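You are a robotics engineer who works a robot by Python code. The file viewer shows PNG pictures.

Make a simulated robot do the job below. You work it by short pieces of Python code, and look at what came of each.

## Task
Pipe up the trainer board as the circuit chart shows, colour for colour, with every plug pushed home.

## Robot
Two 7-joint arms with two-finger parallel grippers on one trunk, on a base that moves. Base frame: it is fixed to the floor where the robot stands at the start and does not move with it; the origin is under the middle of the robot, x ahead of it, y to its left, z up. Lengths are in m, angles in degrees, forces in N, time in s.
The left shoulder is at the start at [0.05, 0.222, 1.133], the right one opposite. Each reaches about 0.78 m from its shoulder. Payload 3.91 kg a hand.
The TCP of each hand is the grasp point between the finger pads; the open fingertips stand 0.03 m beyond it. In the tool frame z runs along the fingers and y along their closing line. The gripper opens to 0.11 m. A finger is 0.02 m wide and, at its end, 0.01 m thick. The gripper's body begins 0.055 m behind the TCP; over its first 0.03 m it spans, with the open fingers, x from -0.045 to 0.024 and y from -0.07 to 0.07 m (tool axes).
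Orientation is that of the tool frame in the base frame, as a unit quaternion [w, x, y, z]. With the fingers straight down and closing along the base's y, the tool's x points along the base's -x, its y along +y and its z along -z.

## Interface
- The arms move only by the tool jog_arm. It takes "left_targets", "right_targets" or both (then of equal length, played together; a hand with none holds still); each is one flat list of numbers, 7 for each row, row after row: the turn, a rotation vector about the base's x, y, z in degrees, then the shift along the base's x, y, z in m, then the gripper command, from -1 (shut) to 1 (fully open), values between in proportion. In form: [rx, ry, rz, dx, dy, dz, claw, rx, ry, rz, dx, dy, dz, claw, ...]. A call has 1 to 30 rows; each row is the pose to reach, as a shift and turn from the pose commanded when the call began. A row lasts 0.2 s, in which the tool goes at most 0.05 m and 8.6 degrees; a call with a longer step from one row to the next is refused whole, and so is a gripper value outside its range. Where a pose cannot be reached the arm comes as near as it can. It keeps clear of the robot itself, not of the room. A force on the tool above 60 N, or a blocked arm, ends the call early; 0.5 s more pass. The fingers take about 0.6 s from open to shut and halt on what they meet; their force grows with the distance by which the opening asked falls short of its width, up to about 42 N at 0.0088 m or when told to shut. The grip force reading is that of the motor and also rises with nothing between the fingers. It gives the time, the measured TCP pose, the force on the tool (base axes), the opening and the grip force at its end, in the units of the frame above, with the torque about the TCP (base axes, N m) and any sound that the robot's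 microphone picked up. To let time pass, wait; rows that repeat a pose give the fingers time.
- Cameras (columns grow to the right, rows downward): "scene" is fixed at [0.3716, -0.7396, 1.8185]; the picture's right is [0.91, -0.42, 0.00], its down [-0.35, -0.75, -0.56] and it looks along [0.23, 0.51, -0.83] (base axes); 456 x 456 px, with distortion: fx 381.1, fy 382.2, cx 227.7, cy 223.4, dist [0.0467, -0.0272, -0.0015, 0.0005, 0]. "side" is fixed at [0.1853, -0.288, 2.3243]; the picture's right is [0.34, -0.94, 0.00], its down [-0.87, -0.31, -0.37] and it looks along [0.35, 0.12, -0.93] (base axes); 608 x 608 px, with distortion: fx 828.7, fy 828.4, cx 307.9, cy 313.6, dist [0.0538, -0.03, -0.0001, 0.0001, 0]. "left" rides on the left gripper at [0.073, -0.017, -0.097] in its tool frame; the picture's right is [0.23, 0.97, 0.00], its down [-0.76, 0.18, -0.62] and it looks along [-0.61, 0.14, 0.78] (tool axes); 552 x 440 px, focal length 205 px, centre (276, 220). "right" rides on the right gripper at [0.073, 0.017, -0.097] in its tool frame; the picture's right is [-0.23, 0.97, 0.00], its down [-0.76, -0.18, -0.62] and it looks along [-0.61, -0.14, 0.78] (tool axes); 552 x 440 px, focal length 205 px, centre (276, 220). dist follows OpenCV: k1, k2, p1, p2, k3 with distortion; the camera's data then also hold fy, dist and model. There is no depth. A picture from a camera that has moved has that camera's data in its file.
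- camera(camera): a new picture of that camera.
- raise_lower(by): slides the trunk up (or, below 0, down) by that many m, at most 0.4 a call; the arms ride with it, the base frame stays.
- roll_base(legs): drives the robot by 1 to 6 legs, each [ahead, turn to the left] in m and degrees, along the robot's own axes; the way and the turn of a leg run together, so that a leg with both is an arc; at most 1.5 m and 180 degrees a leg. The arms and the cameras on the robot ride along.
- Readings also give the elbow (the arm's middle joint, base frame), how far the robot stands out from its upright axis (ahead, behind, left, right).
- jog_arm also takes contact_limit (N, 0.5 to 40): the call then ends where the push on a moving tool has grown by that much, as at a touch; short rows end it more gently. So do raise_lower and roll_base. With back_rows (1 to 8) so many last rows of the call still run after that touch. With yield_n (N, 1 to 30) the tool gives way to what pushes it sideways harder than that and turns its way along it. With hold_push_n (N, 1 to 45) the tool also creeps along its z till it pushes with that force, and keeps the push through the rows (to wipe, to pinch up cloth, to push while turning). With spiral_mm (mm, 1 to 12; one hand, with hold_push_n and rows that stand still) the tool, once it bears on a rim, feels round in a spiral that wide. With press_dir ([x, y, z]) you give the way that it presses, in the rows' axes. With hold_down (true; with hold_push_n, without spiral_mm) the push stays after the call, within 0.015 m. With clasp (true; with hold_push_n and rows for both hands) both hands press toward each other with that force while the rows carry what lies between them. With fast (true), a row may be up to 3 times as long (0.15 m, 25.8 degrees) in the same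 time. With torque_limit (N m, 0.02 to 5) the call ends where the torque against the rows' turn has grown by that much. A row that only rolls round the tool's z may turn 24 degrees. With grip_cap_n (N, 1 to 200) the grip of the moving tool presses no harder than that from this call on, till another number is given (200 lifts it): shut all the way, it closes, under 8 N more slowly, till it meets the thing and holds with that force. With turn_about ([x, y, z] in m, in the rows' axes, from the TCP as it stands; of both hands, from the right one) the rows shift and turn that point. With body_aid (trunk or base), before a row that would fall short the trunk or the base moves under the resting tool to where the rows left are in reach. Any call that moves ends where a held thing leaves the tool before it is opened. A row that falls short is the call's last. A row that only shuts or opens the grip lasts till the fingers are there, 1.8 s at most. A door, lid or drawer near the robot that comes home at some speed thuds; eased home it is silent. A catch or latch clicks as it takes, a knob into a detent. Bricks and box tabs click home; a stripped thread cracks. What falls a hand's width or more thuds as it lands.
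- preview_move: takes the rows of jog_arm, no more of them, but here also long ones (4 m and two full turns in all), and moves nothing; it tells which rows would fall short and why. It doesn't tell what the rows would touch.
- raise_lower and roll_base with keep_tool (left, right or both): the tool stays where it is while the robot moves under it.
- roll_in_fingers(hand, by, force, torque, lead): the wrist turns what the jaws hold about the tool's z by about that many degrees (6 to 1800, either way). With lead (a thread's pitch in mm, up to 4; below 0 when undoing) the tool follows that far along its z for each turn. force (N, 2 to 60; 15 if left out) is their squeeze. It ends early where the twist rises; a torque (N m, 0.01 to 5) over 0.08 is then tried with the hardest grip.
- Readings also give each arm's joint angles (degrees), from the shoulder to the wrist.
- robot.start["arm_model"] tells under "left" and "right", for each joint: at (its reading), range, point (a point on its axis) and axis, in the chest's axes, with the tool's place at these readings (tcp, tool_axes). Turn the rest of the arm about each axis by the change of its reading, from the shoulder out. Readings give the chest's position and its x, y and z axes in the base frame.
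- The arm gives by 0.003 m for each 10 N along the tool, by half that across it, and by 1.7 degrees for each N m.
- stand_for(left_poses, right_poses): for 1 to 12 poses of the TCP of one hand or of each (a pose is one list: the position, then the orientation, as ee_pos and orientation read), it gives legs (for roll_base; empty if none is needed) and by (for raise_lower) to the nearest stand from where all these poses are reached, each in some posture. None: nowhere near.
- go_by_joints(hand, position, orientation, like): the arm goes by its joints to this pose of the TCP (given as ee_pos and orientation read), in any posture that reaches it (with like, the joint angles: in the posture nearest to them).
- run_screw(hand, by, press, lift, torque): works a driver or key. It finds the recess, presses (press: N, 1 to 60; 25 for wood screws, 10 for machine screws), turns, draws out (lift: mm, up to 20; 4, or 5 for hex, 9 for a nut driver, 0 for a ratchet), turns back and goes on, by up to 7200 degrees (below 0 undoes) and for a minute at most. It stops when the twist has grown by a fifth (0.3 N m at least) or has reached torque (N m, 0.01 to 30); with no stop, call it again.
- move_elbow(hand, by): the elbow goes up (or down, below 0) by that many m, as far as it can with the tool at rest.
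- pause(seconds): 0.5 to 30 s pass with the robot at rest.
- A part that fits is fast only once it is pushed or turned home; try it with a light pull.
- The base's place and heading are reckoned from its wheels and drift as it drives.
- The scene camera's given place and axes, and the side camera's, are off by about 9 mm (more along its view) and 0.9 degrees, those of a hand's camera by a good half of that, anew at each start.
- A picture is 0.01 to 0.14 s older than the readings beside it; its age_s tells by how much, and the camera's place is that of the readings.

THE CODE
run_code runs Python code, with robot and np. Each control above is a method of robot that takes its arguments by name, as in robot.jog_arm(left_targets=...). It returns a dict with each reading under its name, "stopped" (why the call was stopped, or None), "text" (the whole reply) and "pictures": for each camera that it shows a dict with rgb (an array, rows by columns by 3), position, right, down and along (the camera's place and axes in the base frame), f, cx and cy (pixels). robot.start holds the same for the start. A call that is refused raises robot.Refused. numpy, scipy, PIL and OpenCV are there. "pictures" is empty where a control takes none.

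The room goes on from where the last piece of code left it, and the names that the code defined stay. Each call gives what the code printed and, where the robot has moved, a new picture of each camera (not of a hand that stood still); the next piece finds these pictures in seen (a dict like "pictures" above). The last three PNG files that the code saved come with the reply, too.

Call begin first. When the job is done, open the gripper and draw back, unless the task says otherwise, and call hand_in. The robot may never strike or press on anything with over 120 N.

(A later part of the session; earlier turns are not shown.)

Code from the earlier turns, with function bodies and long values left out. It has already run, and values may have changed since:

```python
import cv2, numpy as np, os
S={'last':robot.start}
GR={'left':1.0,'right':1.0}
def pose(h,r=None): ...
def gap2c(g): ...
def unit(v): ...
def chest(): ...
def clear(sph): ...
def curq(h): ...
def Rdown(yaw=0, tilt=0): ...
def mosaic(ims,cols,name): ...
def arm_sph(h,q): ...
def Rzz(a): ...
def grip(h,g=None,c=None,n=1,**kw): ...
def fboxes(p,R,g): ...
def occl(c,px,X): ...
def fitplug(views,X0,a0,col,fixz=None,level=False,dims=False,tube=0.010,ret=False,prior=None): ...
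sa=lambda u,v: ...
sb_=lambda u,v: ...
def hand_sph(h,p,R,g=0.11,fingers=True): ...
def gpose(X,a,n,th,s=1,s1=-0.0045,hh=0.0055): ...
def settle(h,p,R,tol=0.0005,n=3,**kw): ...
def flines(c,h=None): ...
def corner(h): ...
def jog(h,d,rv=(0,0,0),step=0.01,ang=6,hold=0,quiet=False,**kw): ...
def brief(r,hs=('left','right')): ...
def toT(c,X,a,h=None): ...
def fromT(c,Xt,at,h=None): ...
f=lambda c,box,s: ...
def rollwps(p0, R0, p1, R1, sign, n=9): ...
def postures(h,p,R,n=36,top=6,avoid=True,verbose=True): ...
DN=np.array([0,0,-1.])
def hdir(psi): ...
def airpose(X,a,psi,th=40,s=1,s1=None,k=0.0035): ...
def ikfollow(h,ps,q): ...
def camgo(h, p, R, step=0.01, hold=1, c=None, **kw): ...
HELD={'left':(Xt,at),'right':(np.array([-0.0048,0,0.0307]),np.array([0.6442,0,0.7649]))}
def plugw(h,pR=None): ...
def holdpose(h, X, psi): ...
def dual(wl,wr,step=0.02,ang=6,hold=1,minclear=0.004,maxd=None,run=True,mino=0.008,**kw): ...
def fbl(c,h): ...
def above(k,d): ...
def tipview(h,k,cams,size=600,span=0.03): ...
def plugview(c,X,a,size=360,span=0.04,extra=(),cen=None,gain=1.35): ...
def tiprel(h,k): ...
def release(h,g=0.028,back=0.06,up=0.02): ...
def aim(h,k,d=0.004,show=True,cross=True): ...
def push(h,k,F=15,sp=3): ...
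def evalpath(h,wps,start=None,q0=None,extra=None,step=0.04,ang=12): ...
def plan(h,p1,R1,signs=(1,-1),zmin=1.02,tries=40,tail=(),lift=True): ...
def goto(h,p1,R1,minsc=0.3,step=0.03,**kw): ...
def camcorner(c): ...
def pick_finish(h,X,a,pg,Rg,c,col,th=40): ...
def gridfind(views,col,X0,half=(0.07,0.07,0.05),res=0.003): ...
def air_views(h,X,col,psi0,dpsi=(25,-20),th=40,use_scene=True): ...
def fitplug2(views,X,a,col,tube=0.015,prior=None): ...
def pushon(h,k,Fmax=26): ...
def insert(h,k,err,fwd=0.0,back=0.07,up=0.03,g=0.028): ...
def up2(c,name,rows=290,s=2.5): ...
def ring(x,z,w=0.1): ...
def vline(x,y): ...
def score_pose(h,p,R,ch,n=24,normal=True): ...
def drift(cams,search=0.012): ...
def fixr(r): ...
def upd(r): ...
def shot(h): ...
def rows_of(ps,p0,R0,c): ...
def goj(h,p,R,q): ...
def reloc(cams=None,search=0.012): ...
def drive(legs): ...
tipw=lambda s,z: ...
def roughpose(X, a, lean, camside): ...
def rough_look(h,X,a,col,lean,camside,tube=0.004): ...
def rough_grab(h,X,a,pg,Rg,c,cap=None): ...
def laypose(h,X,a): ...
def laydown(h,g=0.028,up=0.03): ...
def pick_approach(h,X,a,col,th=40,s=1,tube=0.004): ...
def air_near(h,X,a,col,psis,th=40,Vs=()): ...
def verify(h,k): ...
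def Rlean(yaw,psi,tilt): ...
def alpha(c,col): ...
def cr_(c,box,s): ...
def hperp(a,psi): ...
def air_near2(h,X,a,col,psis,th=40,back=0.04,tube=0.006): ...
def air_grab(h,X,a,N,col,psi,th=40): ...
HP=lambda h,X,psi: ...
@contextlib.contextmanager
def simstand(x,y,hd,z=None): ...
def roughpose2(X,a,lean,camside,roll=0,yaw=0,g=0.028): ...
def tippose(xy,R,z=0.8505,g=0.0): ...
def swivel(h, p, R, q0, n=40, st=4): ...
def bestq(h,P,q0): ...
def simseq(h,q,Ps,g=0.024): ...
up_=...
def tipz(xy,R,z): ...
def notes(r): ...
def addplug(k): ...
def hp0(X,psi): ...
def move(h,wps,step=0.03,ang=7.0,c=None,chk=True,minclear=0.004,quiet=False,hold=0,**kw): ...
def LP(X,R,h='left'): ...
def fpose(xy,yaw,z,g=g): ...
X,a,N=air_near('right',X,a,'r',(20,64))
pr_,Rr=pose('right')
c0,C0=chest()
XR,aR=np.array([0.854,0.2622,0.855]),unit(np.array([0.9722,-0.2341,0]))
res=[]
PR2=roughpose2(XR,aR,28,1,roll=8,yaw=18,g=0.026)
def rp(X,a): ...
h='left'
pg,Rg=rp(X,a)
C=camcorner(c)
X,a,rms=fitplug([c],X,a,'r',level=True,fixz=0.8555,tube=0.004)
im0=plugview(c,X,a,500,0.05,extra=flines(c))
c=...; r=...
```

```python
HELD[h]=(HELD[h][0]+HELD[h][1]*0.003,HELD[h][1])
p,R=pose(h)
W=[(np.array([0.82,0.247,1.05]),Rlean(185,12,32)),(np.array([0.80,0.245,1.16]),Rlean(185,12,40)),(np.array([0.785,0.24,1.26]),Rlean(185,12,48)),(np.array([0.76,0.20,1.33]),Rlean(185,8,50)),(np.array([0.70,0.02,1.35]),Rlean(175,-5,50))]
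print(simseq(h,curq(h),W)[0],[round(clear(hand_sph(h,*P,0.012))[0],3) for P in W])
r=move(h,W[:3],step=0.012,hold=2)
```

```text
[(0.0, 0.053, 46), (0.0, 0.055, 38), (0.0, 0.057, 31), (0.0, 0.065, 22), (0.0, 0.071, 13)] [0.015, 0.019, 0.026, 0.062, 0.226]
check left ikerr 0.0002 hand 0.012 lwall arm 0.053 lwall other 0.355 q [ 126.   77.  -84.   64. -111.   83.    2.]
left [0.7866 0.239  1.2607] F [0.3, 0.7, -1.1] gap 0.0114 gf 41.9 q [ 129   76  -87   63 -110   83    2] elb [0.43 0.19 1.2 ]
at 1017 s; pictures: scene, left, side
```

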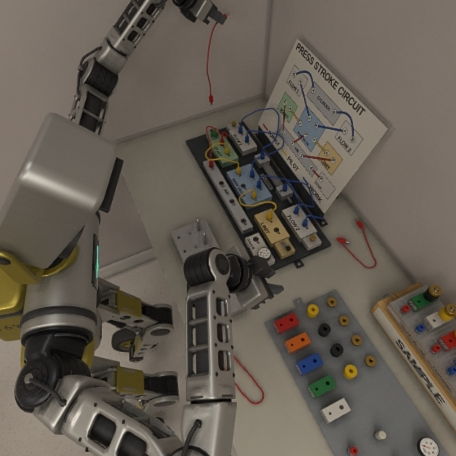

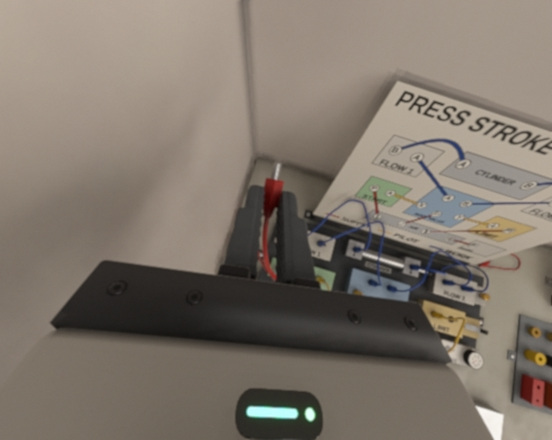

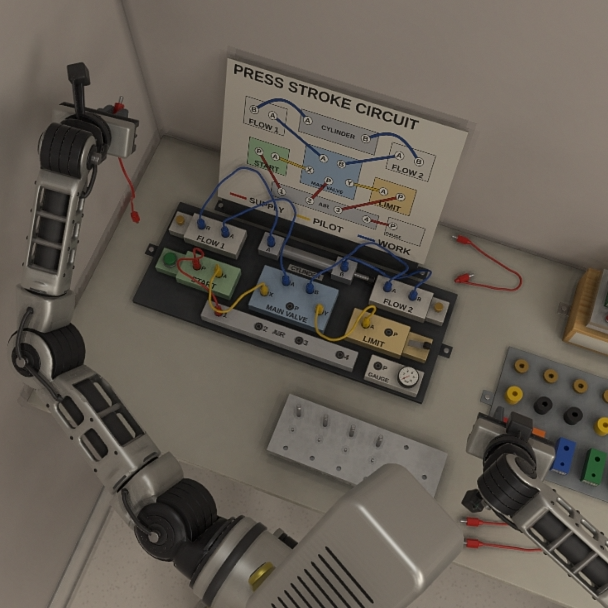

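```python
r=move(h,W[3:4]+[(np.array([0.71,0.0,1.36]),Rlean(175,-5,50)),(np.array([0.69,-0.26,1.35]),Rlean(160,-20,50))],step=0.02,quiet=True)
r=drive([[0,30]]); print(pose('left')[0],pose('right')[0],clear(arm_sph('left',curq('left'))))
goto('left',np.array([0.68,-0.07,1.335]),Rdown(-3,50),signs=(1,),step=0.015,lift=False)
upd(robot.pause(seconds=1.5)); 
try: reloc()
except Exception as e: print('reloc',e)
cs=[shot('scene'),shot('side'),shot('right')]
X,sc=gridfind(cs,'r',plugw('left')[0]+[0.02,0,-0.24]); print(plugw('left'),X,sc)
```

```text
[0.1718, -0.2627, 14.5] [0.527, 0.293, 0.443, 0.457] [ 0.1699 -0.2651  1.1467]
[ 0.6193 -0.0026  1.3489] [ 0.6258 -0.2435  1.1194] (0.09521475796902736, 'lwall')
plan left 0.95 {'q': array([ 127,   24,  -83,   77,  -93,   80, -139]), 'hand': 0.266, 'arm': 0.097, 'other': 0.136, 'body': 0.17, 'jm': 24, 'sg': 1}
left [ 0.6797 -0.0688  1.3349] F [-0.1, 0.4, 0.1] gap 0.0114 gf 42.3 q [ 127   24  -82   77  -94   80 -139] elb [0.36 0.12 1.31]
drift n 5 shift mm [-0.0908  2.5794] turn 0.54 res [0.1 0.6 0.4 0.2 0.3]
(array([ 0.7039, -0.0672,  1.3128]), array([-0.2056,  0.0077, -0.9786])) [ 0.7439 -0.0322  1.1098] 0.32830729655167634
at 1036 s; pictures: scene, right, left, side
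```

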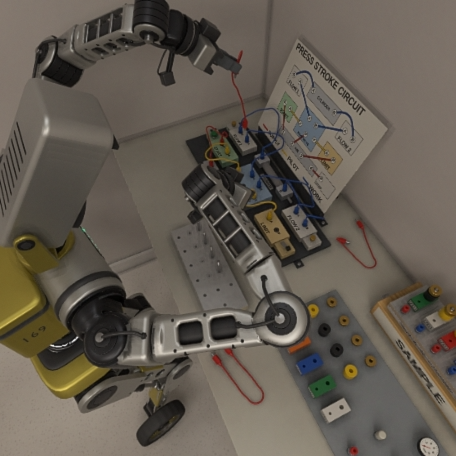

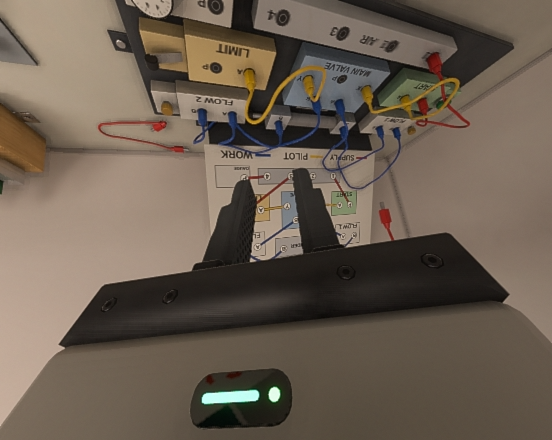

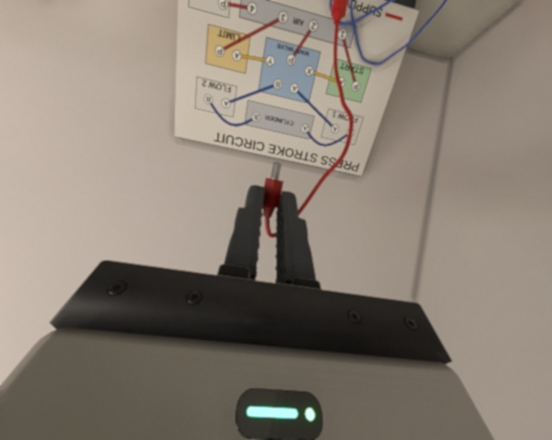

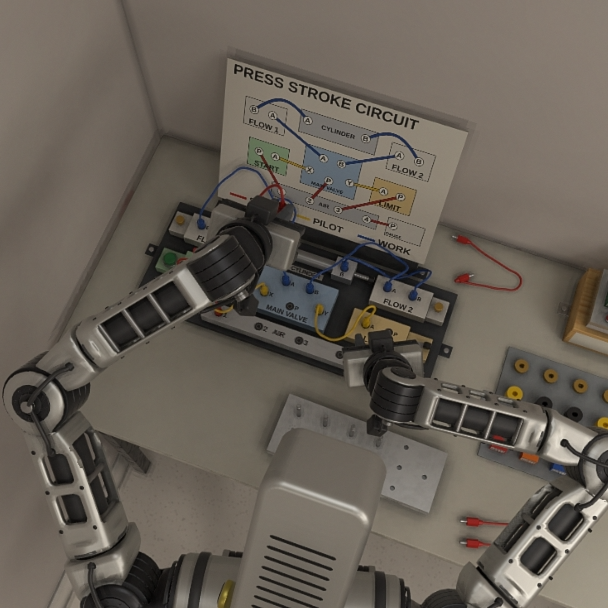

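```python
jog('left',[-0.035,-0.04,-0.01],step=0.008,hold=1,quiet=True); r=upd(robot.pause(seconds=2.0))
cs=[shot('scene'),shot('side'),shot('right')]
X,sc=gridfind(cs,'r',np.array([0.74,-0.06,1.09]),half=(0.07,0.07,0.06)); print(X,sc)
GR['right']=gap2c(0.045)
X,a,Vs=air_views('right',X,'r',52,dpsi=(-25,),use_scene=True)
X,a,N=air_near('right',X,a,'r',(14,58))
```

```text
[ 0.712 -0.073  1.099] 0.3367453051543768
plan right 0.98 {'q': array([ 104,   31,  -81,  106, -100,   71, -138]), 'hand': 0.172, 'arm': 0.25, 'other': 0.067, 'body': 0.153, 'jm': 24, 'sg': -1}
right [ 0.6428 -0.1628  1.1313] F [-1.2, -0.9, 0.5] gap 0.0449 gf 0.0 q [ 104   31  -81  106 -100   71 -139] elb [ 0.56 -0.54  1.21]
grid [ 0.711 -0.077  1.097] 0.8209183533825035
[ 0.7106 -0.0767  1.0962] [ 0.0101 -0.0572 -0.9983] 0.17927776272125936
Traceback (most recent call last):
  File "code197", line 6, in <module>
    X,a,N=air_near('right',X,a,'r',(14,58))
          ~~~~~~~~^^^^^^^^^^^^^^^^^^^^^^^^^
  File "code89", line 5, in air_near
    p,R=airpose(X,DN,psi,th); move(h,[(p-0.04*hdir(psi),R)],hold=2,step=0.02,quiet=True); N.append(shot(h))
                              ~~~~^^^^^^^^^^^^^^^^^^^^^^^^^^^^^^^^^^^^^^^^^^^^^^^^^^^^^^
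  File "code155", line 6, in move
    if we>0.003 or wh[0]<minclear or wa[0]<0.015 or wo<0.005: raise RuntimeError('check failed %s %s %s %s'%(we,wh,wa,wo))
                                                              ^^^^^^^^^^^^^^^^^^^^^^^^^^^^^^^^^^^^^^^^^^^^^^^^^^^^^^^^^^^^
RuntimeError: check failed 1.2397915975212076e-05 (0.18077895526390442, 'pMY') (0.2414671767233122, 'pegs') 0.0018337088612783888
at 1045 s; pictures: scene, right, left, side, a.png
```

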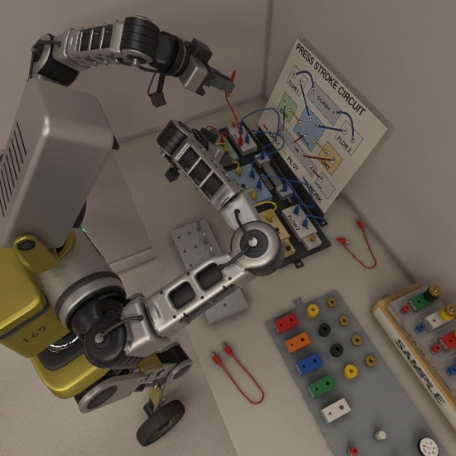

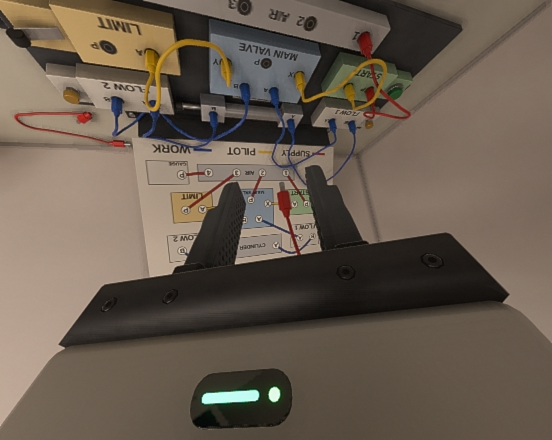

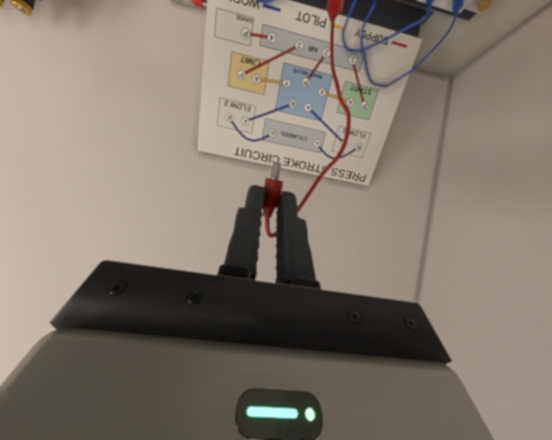

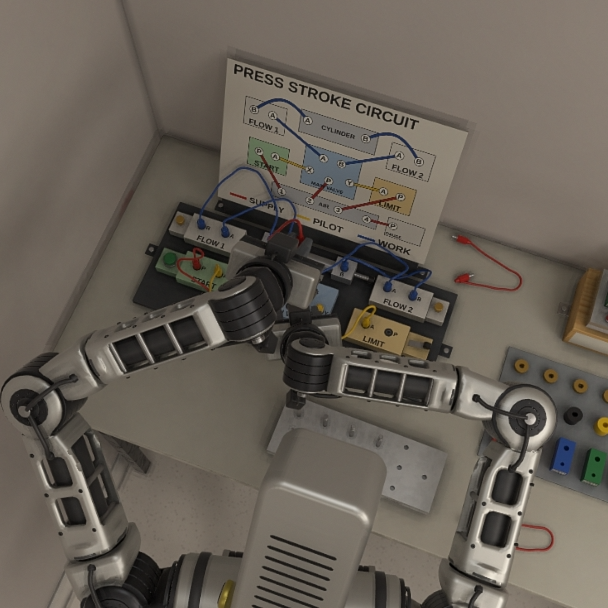

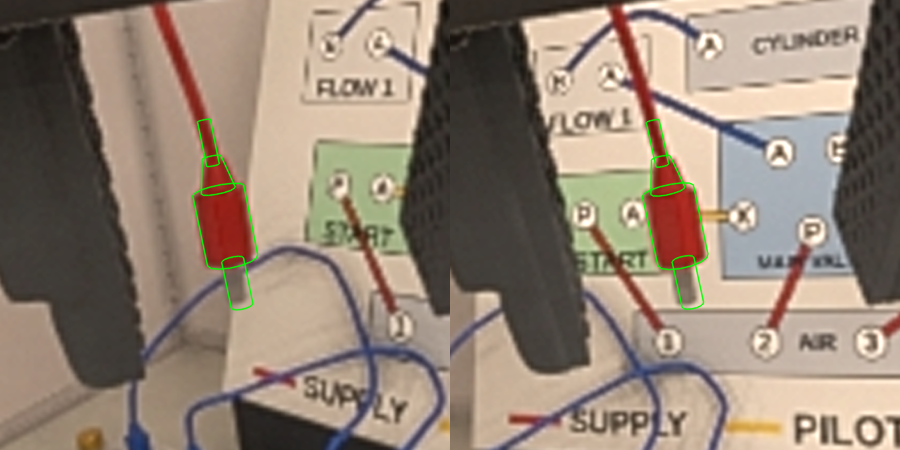

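```python
for psi in(35,50,72):
    p,R=airpose(X,DN,psi,40); print(psi,evalpath('right',[(p-0.04*hdir(psi),R),(p,R)]))
X,a,N=air_near('right',X,a,'r',(36,74))
X,a,rms=fitplug2(N+Vs[1:],X,a,'r',tube=0.005); print(X,a,rms)
air_grab('right',X,a,N,'r',52)
```

```text
35 (np.float64(0.6048163598822406), {'q': array([ 104,   11,  -87,   82, -109,   73, -126]), 'hand': 0.172, 'arm': 0.234, 'other': 0.022, 'body': 0.176, 'jm': 34})
50 (np.float64(0.864244201766952), {'q': array([ 102,   15,  -84,   82, -102,   67, -145]), 'hand': 0.172, 'arm': 0.233, 'other': 0.031, 'body': 0.183, 'jm': 27})
72 (-1.0415882738045918, None)
Traceback (most recent call last):
  File "code198", line 3, in <module>
    X,a,N=air_near('right',X,a,'r',(36,74))
          ~~~~~~~~^^^^^^^^^^^^^^^^^^^^^^^^^
  File "code89", line 5, in air_near
    p,R=airpose(X,DN,psi,th); move(h,[(p-0.04*hdir(psi),R)],hold=2,step=0.02,quiet=True); N.append(shot(h))
                              ~~~~^^^^^^^^^^^^^^^^^^^^^^^^^^^^^^^^^^^^^^^^^^^^^^^^^^^^^^
  File "code155", line 6, in move
    if we>0.003 or wh[0]<minclear or wa[0]<0.015 or wo<0.005: raise RuntimeError('check failed %s %s %s %s'%(we,wh,wa,wo))
                                                              ^^^^^^^^^^^^^^^^^^^^^^^^^^^^^^^^^^^^^^^^^^^^^^^^^^^^^^^^^^^^
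RuntimeError: check failed 0.08837072974392951 (0.17159067616696078, 'pMY') (0.16482357720101742, 'tray') 0.03954860705925592
at 1046 s; pictures: scene, right, side
```

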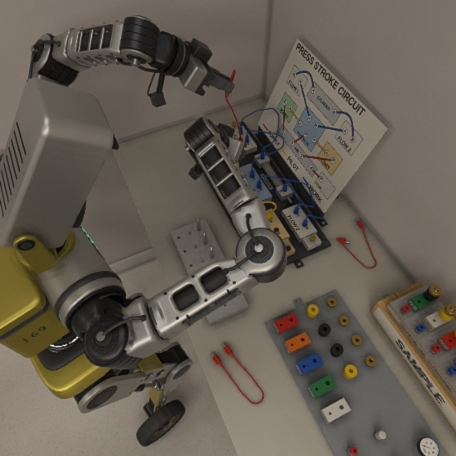

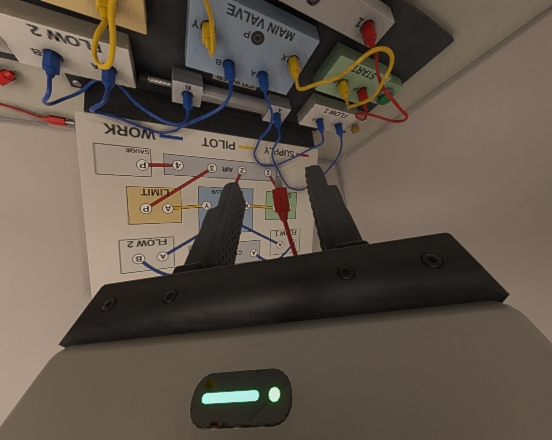

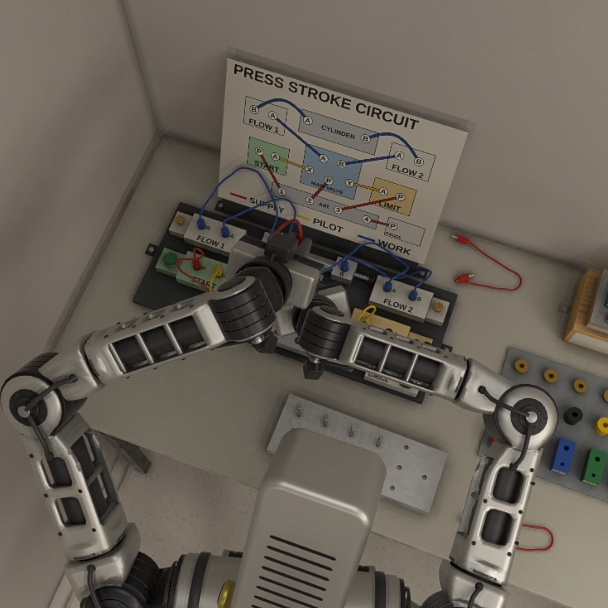

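```python
N=[shot('right')]
p,R=airpose(X,DN,62,40); move('right',[(p-0.04*hdir(62),R)],hold=2,step=0.02,quiet=True); N.append(shot('right'))
X,a,rms=fitplug(N+Vs[1:],X,a,'r',tube=0.005); print(X,a,rms)
X,a,rms=fitplug2(N+Vs[1:]+[shot('scene')],X,a,'r',tube=0.005); print(X,a,rms)
mosaic([plugview(c,X,a,400) for c in N+Vs[1:]],3,'a.png')
air_grab('right',X,a,N+Vs[1:],'r',48)
```

```text
[ 0.7117 -0.0754  1.0955] [-0.0331 -0.0495 -0.9982] 0.18107460937739922
[ 0.712  -0.0751  1.0955] [ 0.0053 -0.0123 -0.9999] 0.1642885690203012
off [-0.3183 -1.0843 -1.7317] [ 0.7124 -0.0751  1.0957] [ 0.012  -0.0004 -0.9999] 0.12011723476464256
held [ 0.     -0.0002  0.0258] [0.6362 0.0091 0.7715] 0.079 corner s 0.0096
held [0.0019 0.     0.0285] [0.6372 0.0062 0.7707] corner s 0.0063
right [ 0.7012 -0.0873  1.1166] F [0.3, 0.4, 1.0] gap 0.0126 gf 41.8 q [ 102   15  -84   82 -103   68 -143] elb [ 0.57 -0.45  1.21]
at 1051 s; pictures: scene, right, side, a.png, b.png
```

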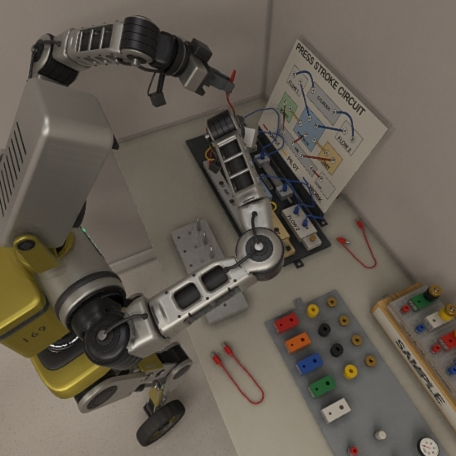

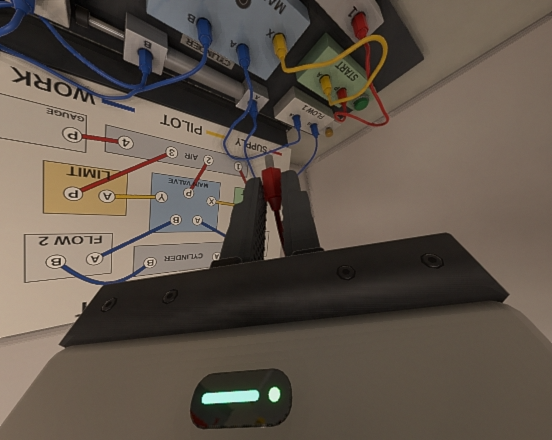

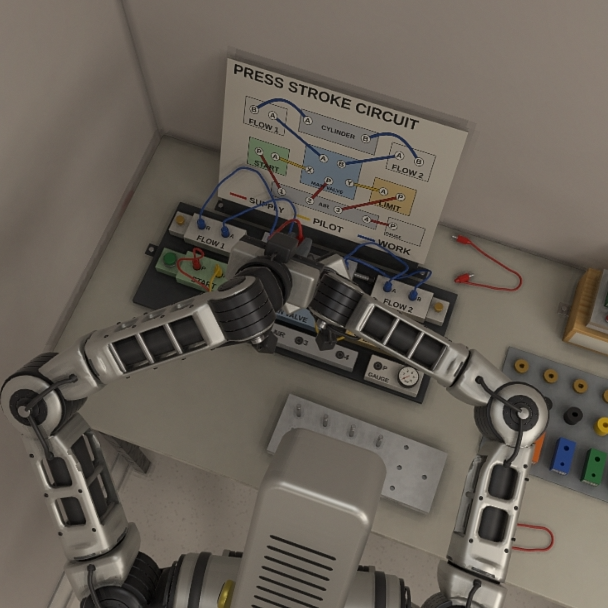

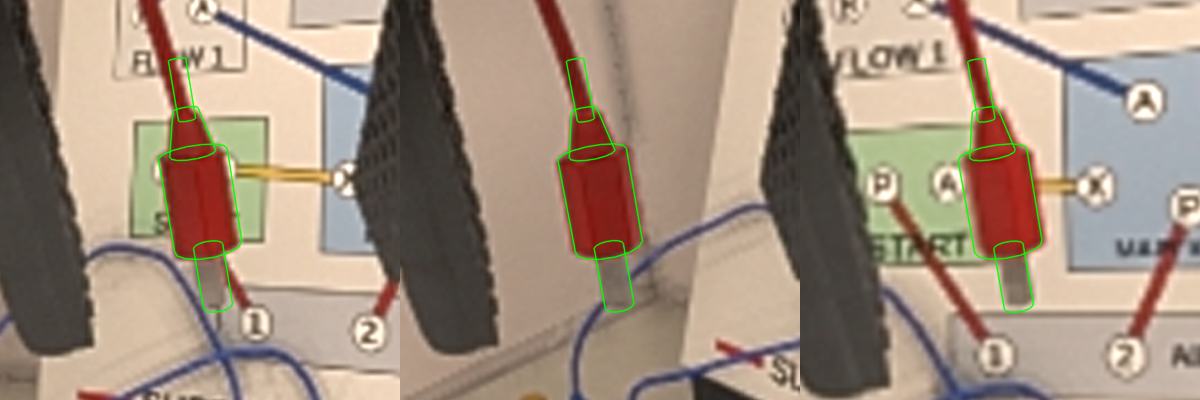

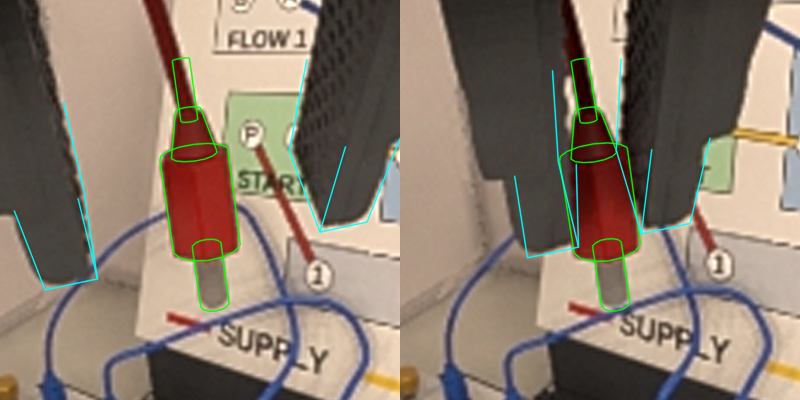

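```python
Rl=Rdown(-5,52)
WL=[LP((0.67,-0.03,1.275),Rl),LP((0.68,0.03,1.20),Rl),LP((0.70,0.02,1.14),Rl),LP((0.735,-0.045,1.105),Rl)]
WR=[HP('right',(0.74,-0.11,1.115),45),HP('right',(0.755,-0.14,1.18),42),HP('right',(0.745,-0.135,1.25),42),HP('right',(0.725,-0.105,1.295),45)]
dual(WL,WR,run=False); print(np.linalg.norm(plugw('left')[0]-plugw('right')[0]))
r=dual(WL[:3],WR[:3],step=0.015,maxd=0.225)
r=dual(WL[3:],WR[3:],step=0.01,maxd=0.21,contact_limit=5)
```

```text
dual ikerr 0.0001 hand 0.175 right pMY arm 0.038 left lwall between 0.030 dist [0.205 0.199] [ 105   37  -91  100 -117   60 -126] [ 121    5  -75   51  -89   85 -160]
0.21599301694995499
dual ikerr 0.0002 hand 0.175 right pMY arm 0.038 left lwall between 0.029 dist [0.207 0.195] [ 108   49  -88  104 -108   61 -136] [ 116   14  -77   63  -92   82 -155]
left [0.6742 0.0222 1.1611] F [0.7, 0.0, -0.6] gap 0.0114 gf 41.8 q [ 108   49  -88  104 -108   62 -136] elb [0.31 0.21 1.21]
right [ 0.7317 -0.1445  1.2746] F [-0.7, 0.4, -0.5] gap 0.0126 gf 41.8 q [ 116   14  -77   63  -92   82 -155] elb [ 0.54 -0.46  1.28]
dual ikerr 0.0002 hand 0.184 left pMX arm 0.040 left lwall between 0.082 dist [0.199 0.199] [ 104   37  -90  100 -117   61 -126] [ 121    6  -75   52  -89   85 -160]
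left [ 0.7083 -0.0427  1.1259] F [0.2, 1.1, -0.1] gap 0.0114 gf 42.3 q [ 105   37  -91  100 -117   60 -125] elb [0.36 0.18 1.21]
right [ 0.7142 -0.1178  1.3164] F [-0.7, -0.6, -0.1] gap 0.0128 gf 42.3 q [ 121    6  -75   51  -90   85 -160] elb [ 0.52 -0.42  1.31]
at 1059 s; pictures: scene, right, left, side
```

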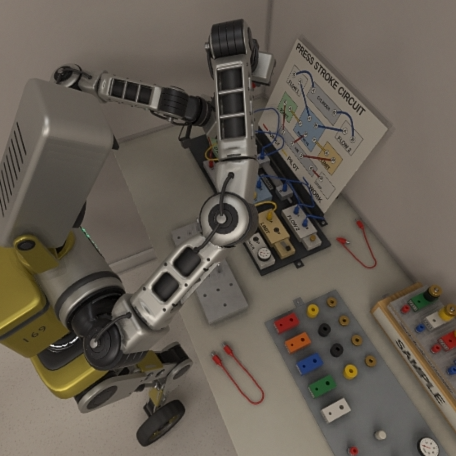

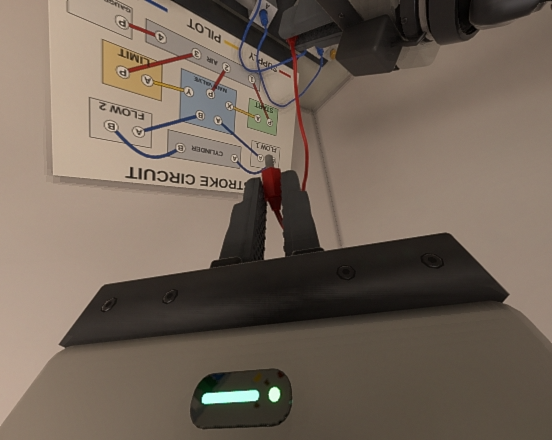

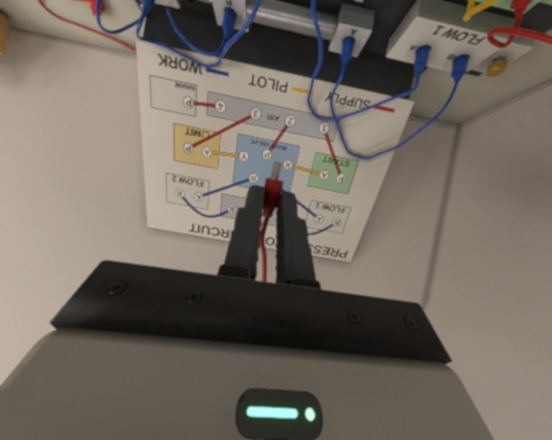

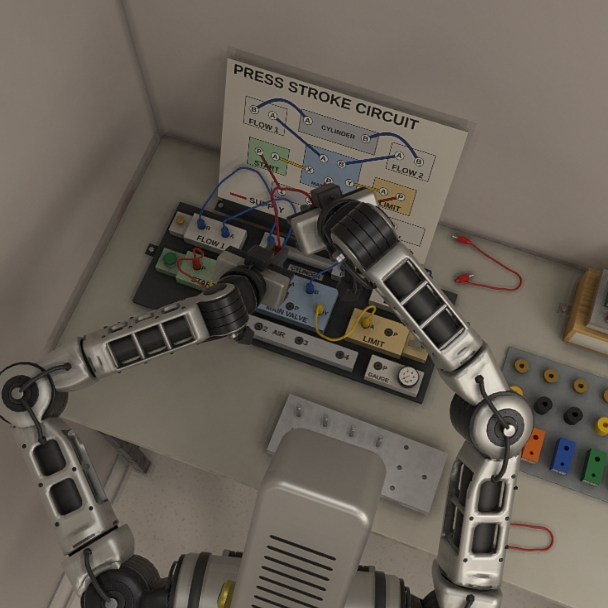

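```python
move('left',[HP('left',(0.742,-0.05,1.085),-5)],step=0.005,ang=3,contact_limit=2.5)
grip('left',0.045); HELD['left']=None
p,R=airpose(np.array([0.74,-0.055,1.075]),DN,-5,40)
jog('left',[-0.05,0.005,0],step=0.015,quiet=True)
move('left',[(p-0.08*hdir(-5)+[0,0,0.01],R)],step=0.02,quiet=True); upd(robot.pause(seconds=2.0))
cs=[shot('side'),shot('left')]
X,sc=gridfind(cs,'r',np.array([0.745,-0.06,1.07]),half=(0.05,0.05,0.05),res=0.002); print(X,sc)
X,a,Vs=air_views('left',X,'r',-12,dpsi=(26,),use_scene=False)
X,a,N=air_near('left',X,a,'r',(20,-24))
```

```text
check left ikerr 0.0000 hand 0.152 pegs arm 0.067 lwall other 0.107 q [  99.   39.  -93.  106. -136.   54. -114.]
left [ 0.7142 -0.0486  1.1035] F [0.3, 0.6, 0.8] gap 0.0114 gf 42.3 q [  99   39  -92  106 -136   54 -114] elb [0.36 0.18 1.19]
[ 0.725 -0.062  1.106] 0.8089259332054912
plan left 0.99 {'q': array([ 111,   46,  -87,  113,  -97,   71, -135]), 'hand': 0.178, 'arm': 0.045, 'other': 0.109, 'body': 0.194, 'jm': 31, 'sg': 1}
left [ 0.6123 -0.0389  1.1385] F [1.0, -0.2, -0.1] gap 0.0445 gf 0.1 q [ 110   46  -87  113  -97   71 -135] elb [0.32 0.2  1.22]
grid [ 0.724 -0.063  1.107] 0.7458175361472209
[ 0.7257 -0.0629  1.105 ] [-0.2776 -0.2081 -0.9379] 0.35336100742188004
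[ 0.7266 -0.0626  1.1038] [ 0.4965 -0.2388 -0.8345] 0.24907347342020963
[ 0.7259 -0.0623  1.1038] [ 0.4511 -0.2264 -0.8632] 0.14116523727108346
at 1074 s; pictures: scene, left, side, a.png
```

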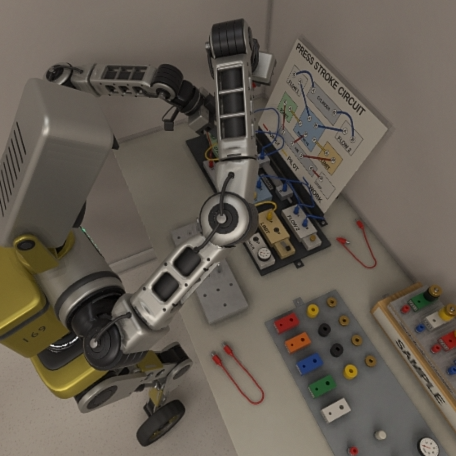

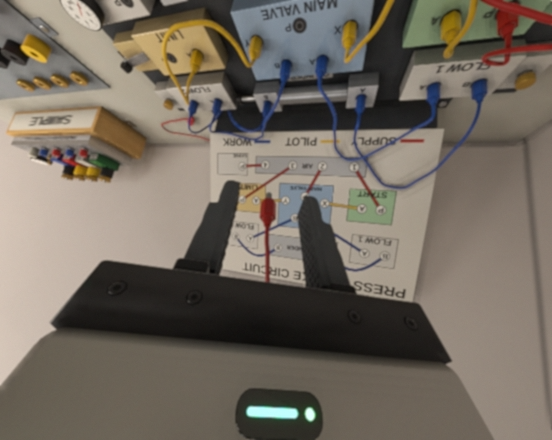

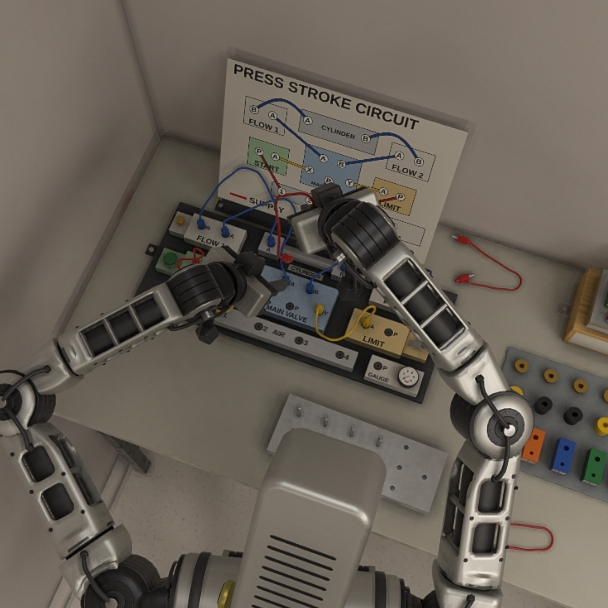

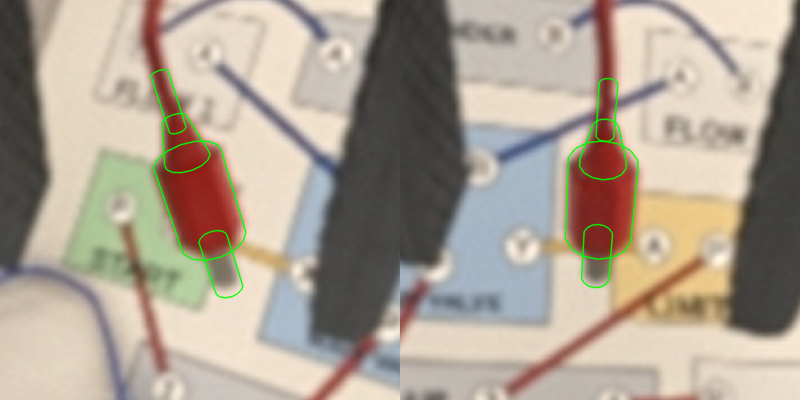

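```python
for psi in(-35,-15,5,15):
    p,R=airpose(X,a,psi,40); print(psi,evalpath('left',[(p-0.04*hperp(a,psi),R),(p,R)]))
N0=N; cS=shot('side')
X,a,N=air_near2('left',X,a,'r',(-32,8),tube=0.008)
X,a,rms=fitplug2(N+N0+[cS],X,a,'r',tube=0.006); print(X,a,rms)
mosaic([plugview(c,X,a,400) for c in N]+[plugview(cS,X,a,400,0.06)],3,'a.png')
```

```text
-35 (np.float64(0.42056895786787596), {'q': array([ 101,   48,  -99,  101,  -99,   19, -168]), 'hand': 0.15, 'arm': 0.021, 'other': 0.127, 'body': 0.242, 'jm': 3})
-15 (np.float64(0.6793828394357461), {'q': array([  93,   45,  -88,  109, -138,   40, -116]), 'hand': 0.142, 'arm': 0.03, 'other': 0.121, 'body': 0.208, 'jm': 21})
5 (np.float64(0.9559782528736506), {'q': array([  98,   38,  -90,  111, -144,   60,  -89]), 'hand': 0.123, 'arm': 0.051, 'other': 0.1, 'body': 0.178, 'jm': 16})
15 (np.float64(0.9548466927872835), {'q': array([ 100,   34,  -91,  109, -142,   69,  -79]), 'hand': 0.129, 'arm': 0.057, 'other': 0.09, 'body': 0.172, 'jm': 19})
[ 0.727  -0.0632  1.1042] [ 0.4897 -0.22   -0.8437] 0.23491181770042782
[ 0.7264 -0.0633  1.1038] [ 0.4501 -0.23   -0.8629] 0.10142719513861002
[ 0.7259 -0.0628  1.1038] [ 0.4499 -0.2273 -0.8637] 0.14160799305014168
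at 1077 s; pictures: scene, left, side, a.png
```

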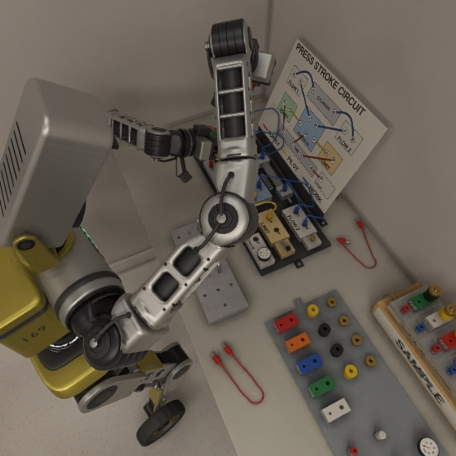

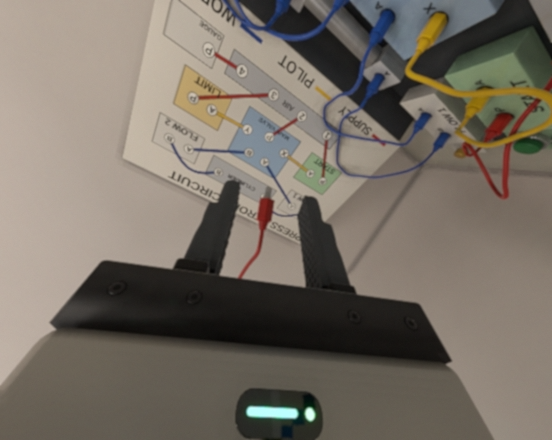

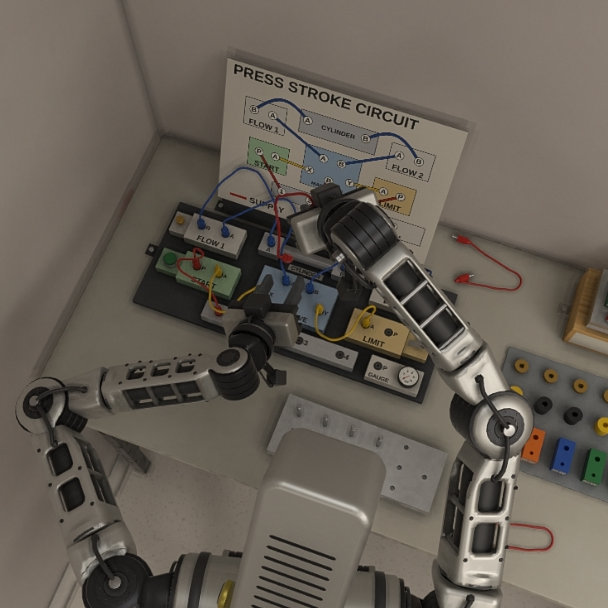

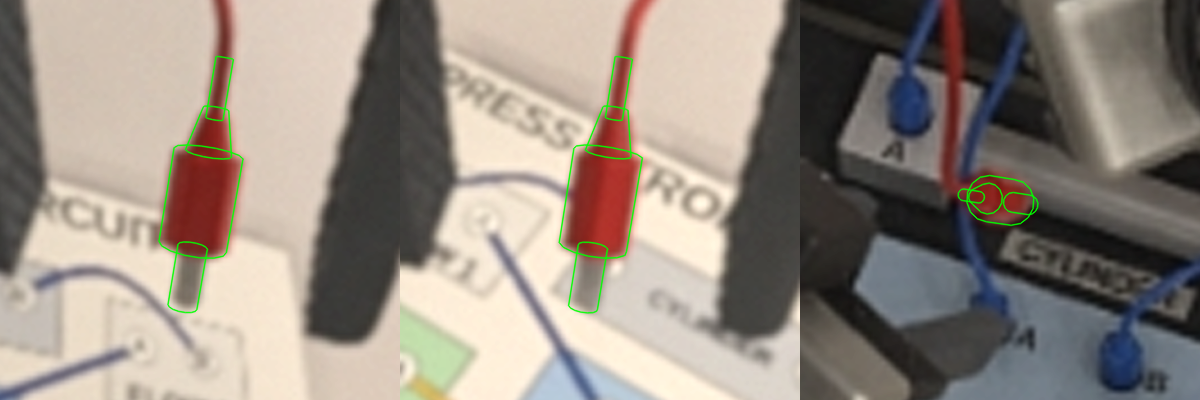

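```python
air_grab('left',X,a,N+N0,'r',-5)
WL=[HP('left',(0.715,-0.01,1.11),-10),HP('left',(0.70,0.05,1.10),-12),HP('left',(0.68,0.08,1.07),-14),HP('left',(0.675,0.09,1.04),-14),HP('left',(0.675,0.09,1.03),-14)]
WR=[HP('right',(0.725,-0.11,1.26),38),HP('right',(0.72,-0.11,1.17),28),HP('right',(0.71,-0.085,1.06),15),HP('right',(0.70,-0.07,0.98),8),HP('right',(0.712,-0.064,0.94),5)]
dual(WL,WR,run=False)
```

```text
off [-0.8038 -0.5536  1.0358] [ 0.7259 -0.0628  1.104 ] [ 0.4559 -0.2298 -0.8599] 0.13845498900668635
held [0.0023 0.0008 0.0274] [ 0.6347 -0.0119  0.7727] 0.141 corner s 0.0069
left [ 0.7027 -0.0594  1.1163] F [0.2, 0.3, 0.0] gap 0.0116 gf 41.7 q [  82   40  -72  111 -144   57 -111] elb [0.35 0.19 1.12]
dual ikerr 0.0001 hand 0.043 right pMY arm 0.017 left lwall between 0.039 dist [0.191 0.182] [  86   56  -75   98 -100   64 -165] [  94   -4 -103   72 -122   77  -87]
at 1081 s; pictures: scene, left, side, b.png
```

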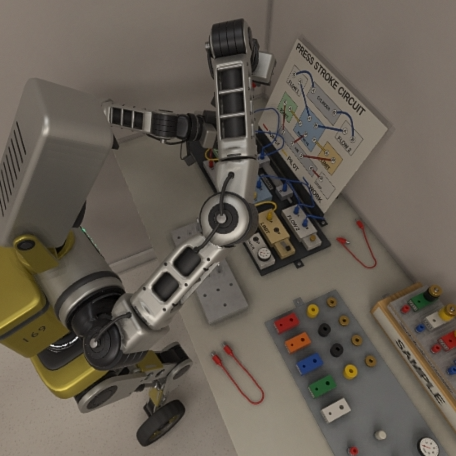

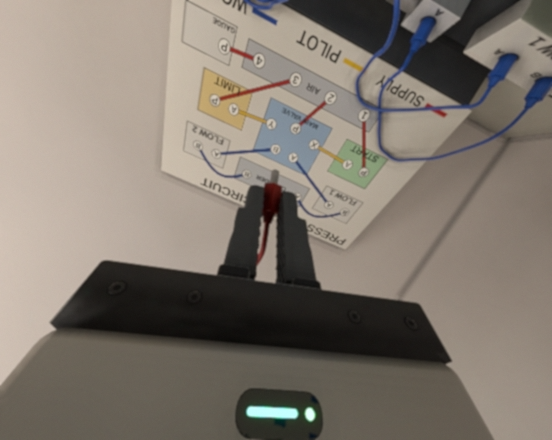

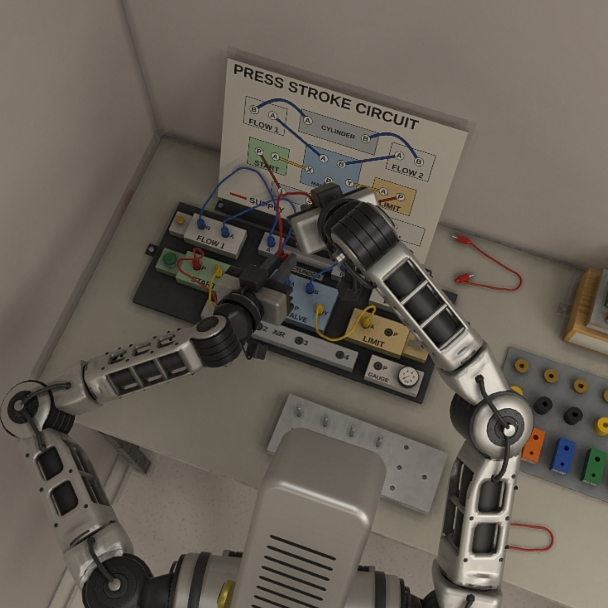

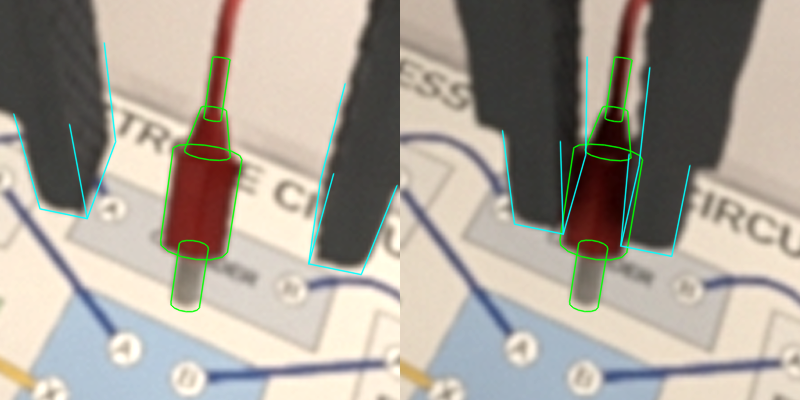

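```python
r=upd(robot.move_elbow(hand='left',by=0.12)); notes(r); print(S['last']['left_elbow'],curq('left'),clear(arm_sph('left',curq('left'))))
WL=[HP('left',(0.715,-0.01,1.11),-8),HP('left',(0.70,0.05,1.10),-8),HP('left',(0.69,0.08,1.07),-8),HP('left',(0.685,0.09,1.04),-8),HP('left',(0.685,0.09,1.03),-8)]
r=dual(WL,WR,step=0.018,maxd=0.2)
reloc()
```

```text
[0.3396 0.1812 1.2462] [ 115.2   38.8 -113.1  111.  -145.5   41.4  -82.1] (0.06908032409257532, 'lwall')
dual ikerr 0.0002 hand 0.043 right pMY arm 0.043 left lwall between 0.034 dist [0.191 0.18 ] [ 126   48 -130   98  -85   39 -154] [  95   -4 -104   72 -121   77  -87]
left [0.6698 0.0925 1.0505] F [0.0, 0.0, -0.3] gap 0.0115 gf 41.9 q [ 122   50 -124   98  -88   43 -154] elb [0.28 0.21 1.24]
right [ 0.6954 -0.0655  0.9622] F [0.0, 0.3, 0.3] gap 0.0127 gf 41.9 q [  95   -4 -104   72 -122   76  -87] elb [ 0.55 -0.36  1.17]
drift n 5 shift mm [-1.9363  1.0965] turn -0.17 res [1.7 0.8 0.9 0.4 1.2]
at 1089 s; pictures: scene, right, left, side
```

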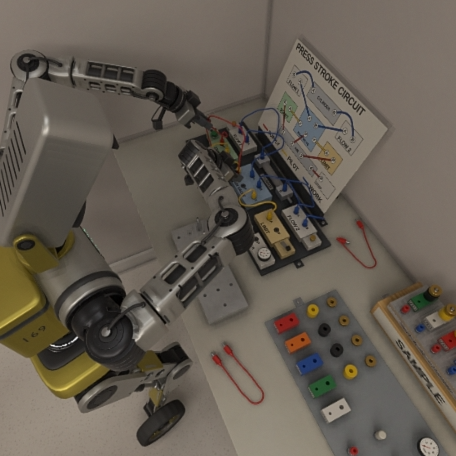

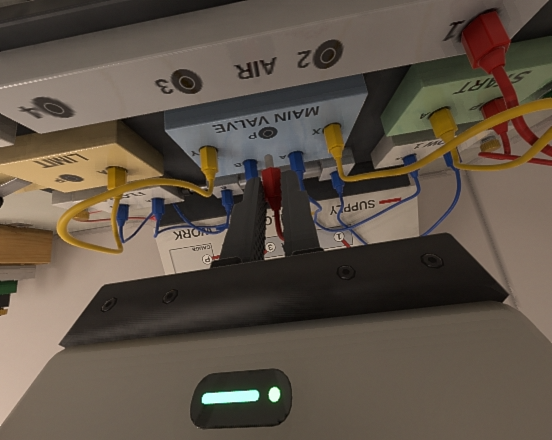

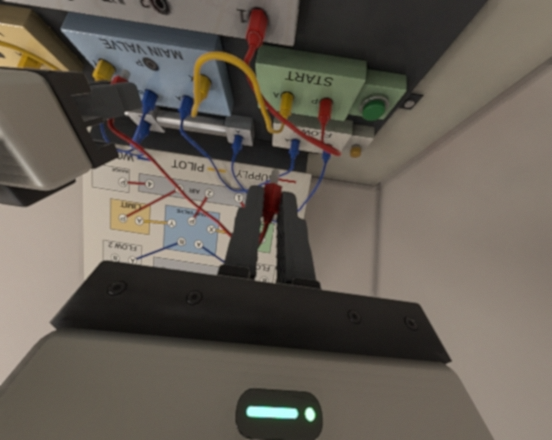

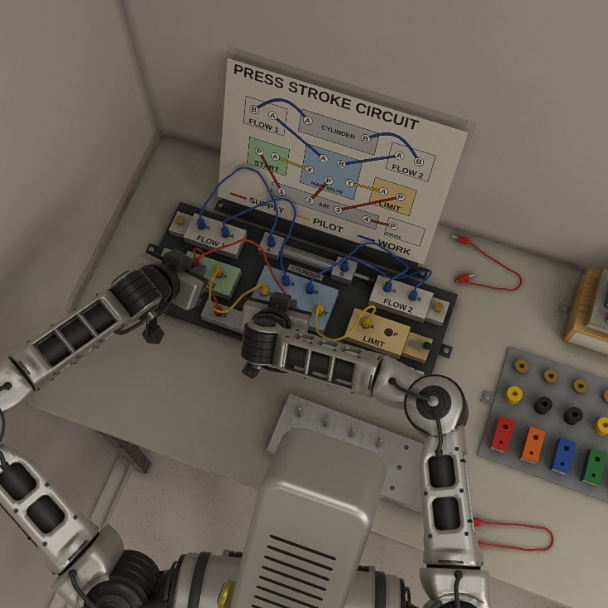

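```python
r=dual([HP('left',(0.69,0.085,1.015),-8)],[HP('right',above('MP',0.01),3)],step=0.008,maxd=0.2,contact_limit=4)
err=aim('right','MP')
```

```text
dual ikerr 0.0002 hand 0.027 right board arm 0.034 left lwall between 0.044 dist [0.181 0.181] [ 120   48 -124   97  -90   41 -151] [  92   -6 -105   65 -122   74  -88]
left [0.6739 0.0889 1.0394] F [0.8, -0.2, 1.1] gap 0.0115 gf 41.8 q [ 120   49 -124   97  -90   41 -151] elb [0.29 0.21 1.24]
right [ 0.7145 -0.0648  0.9417] F [0.1, 1.1, -0.1] gap 0.0125 gf 42.3 q [  92   -6 -106   65 -122   74  -88] elb [ 0.54 -0.35  1.15]
port seen off [-1.2865  1.5943  0.    ] 0.89
shift [-1.2558  2.4228 -6.0257] axis [ 0.0009 -0.0047 -1.    ]
at 1091 s; pictures: scene, right, left, side, a.png
```

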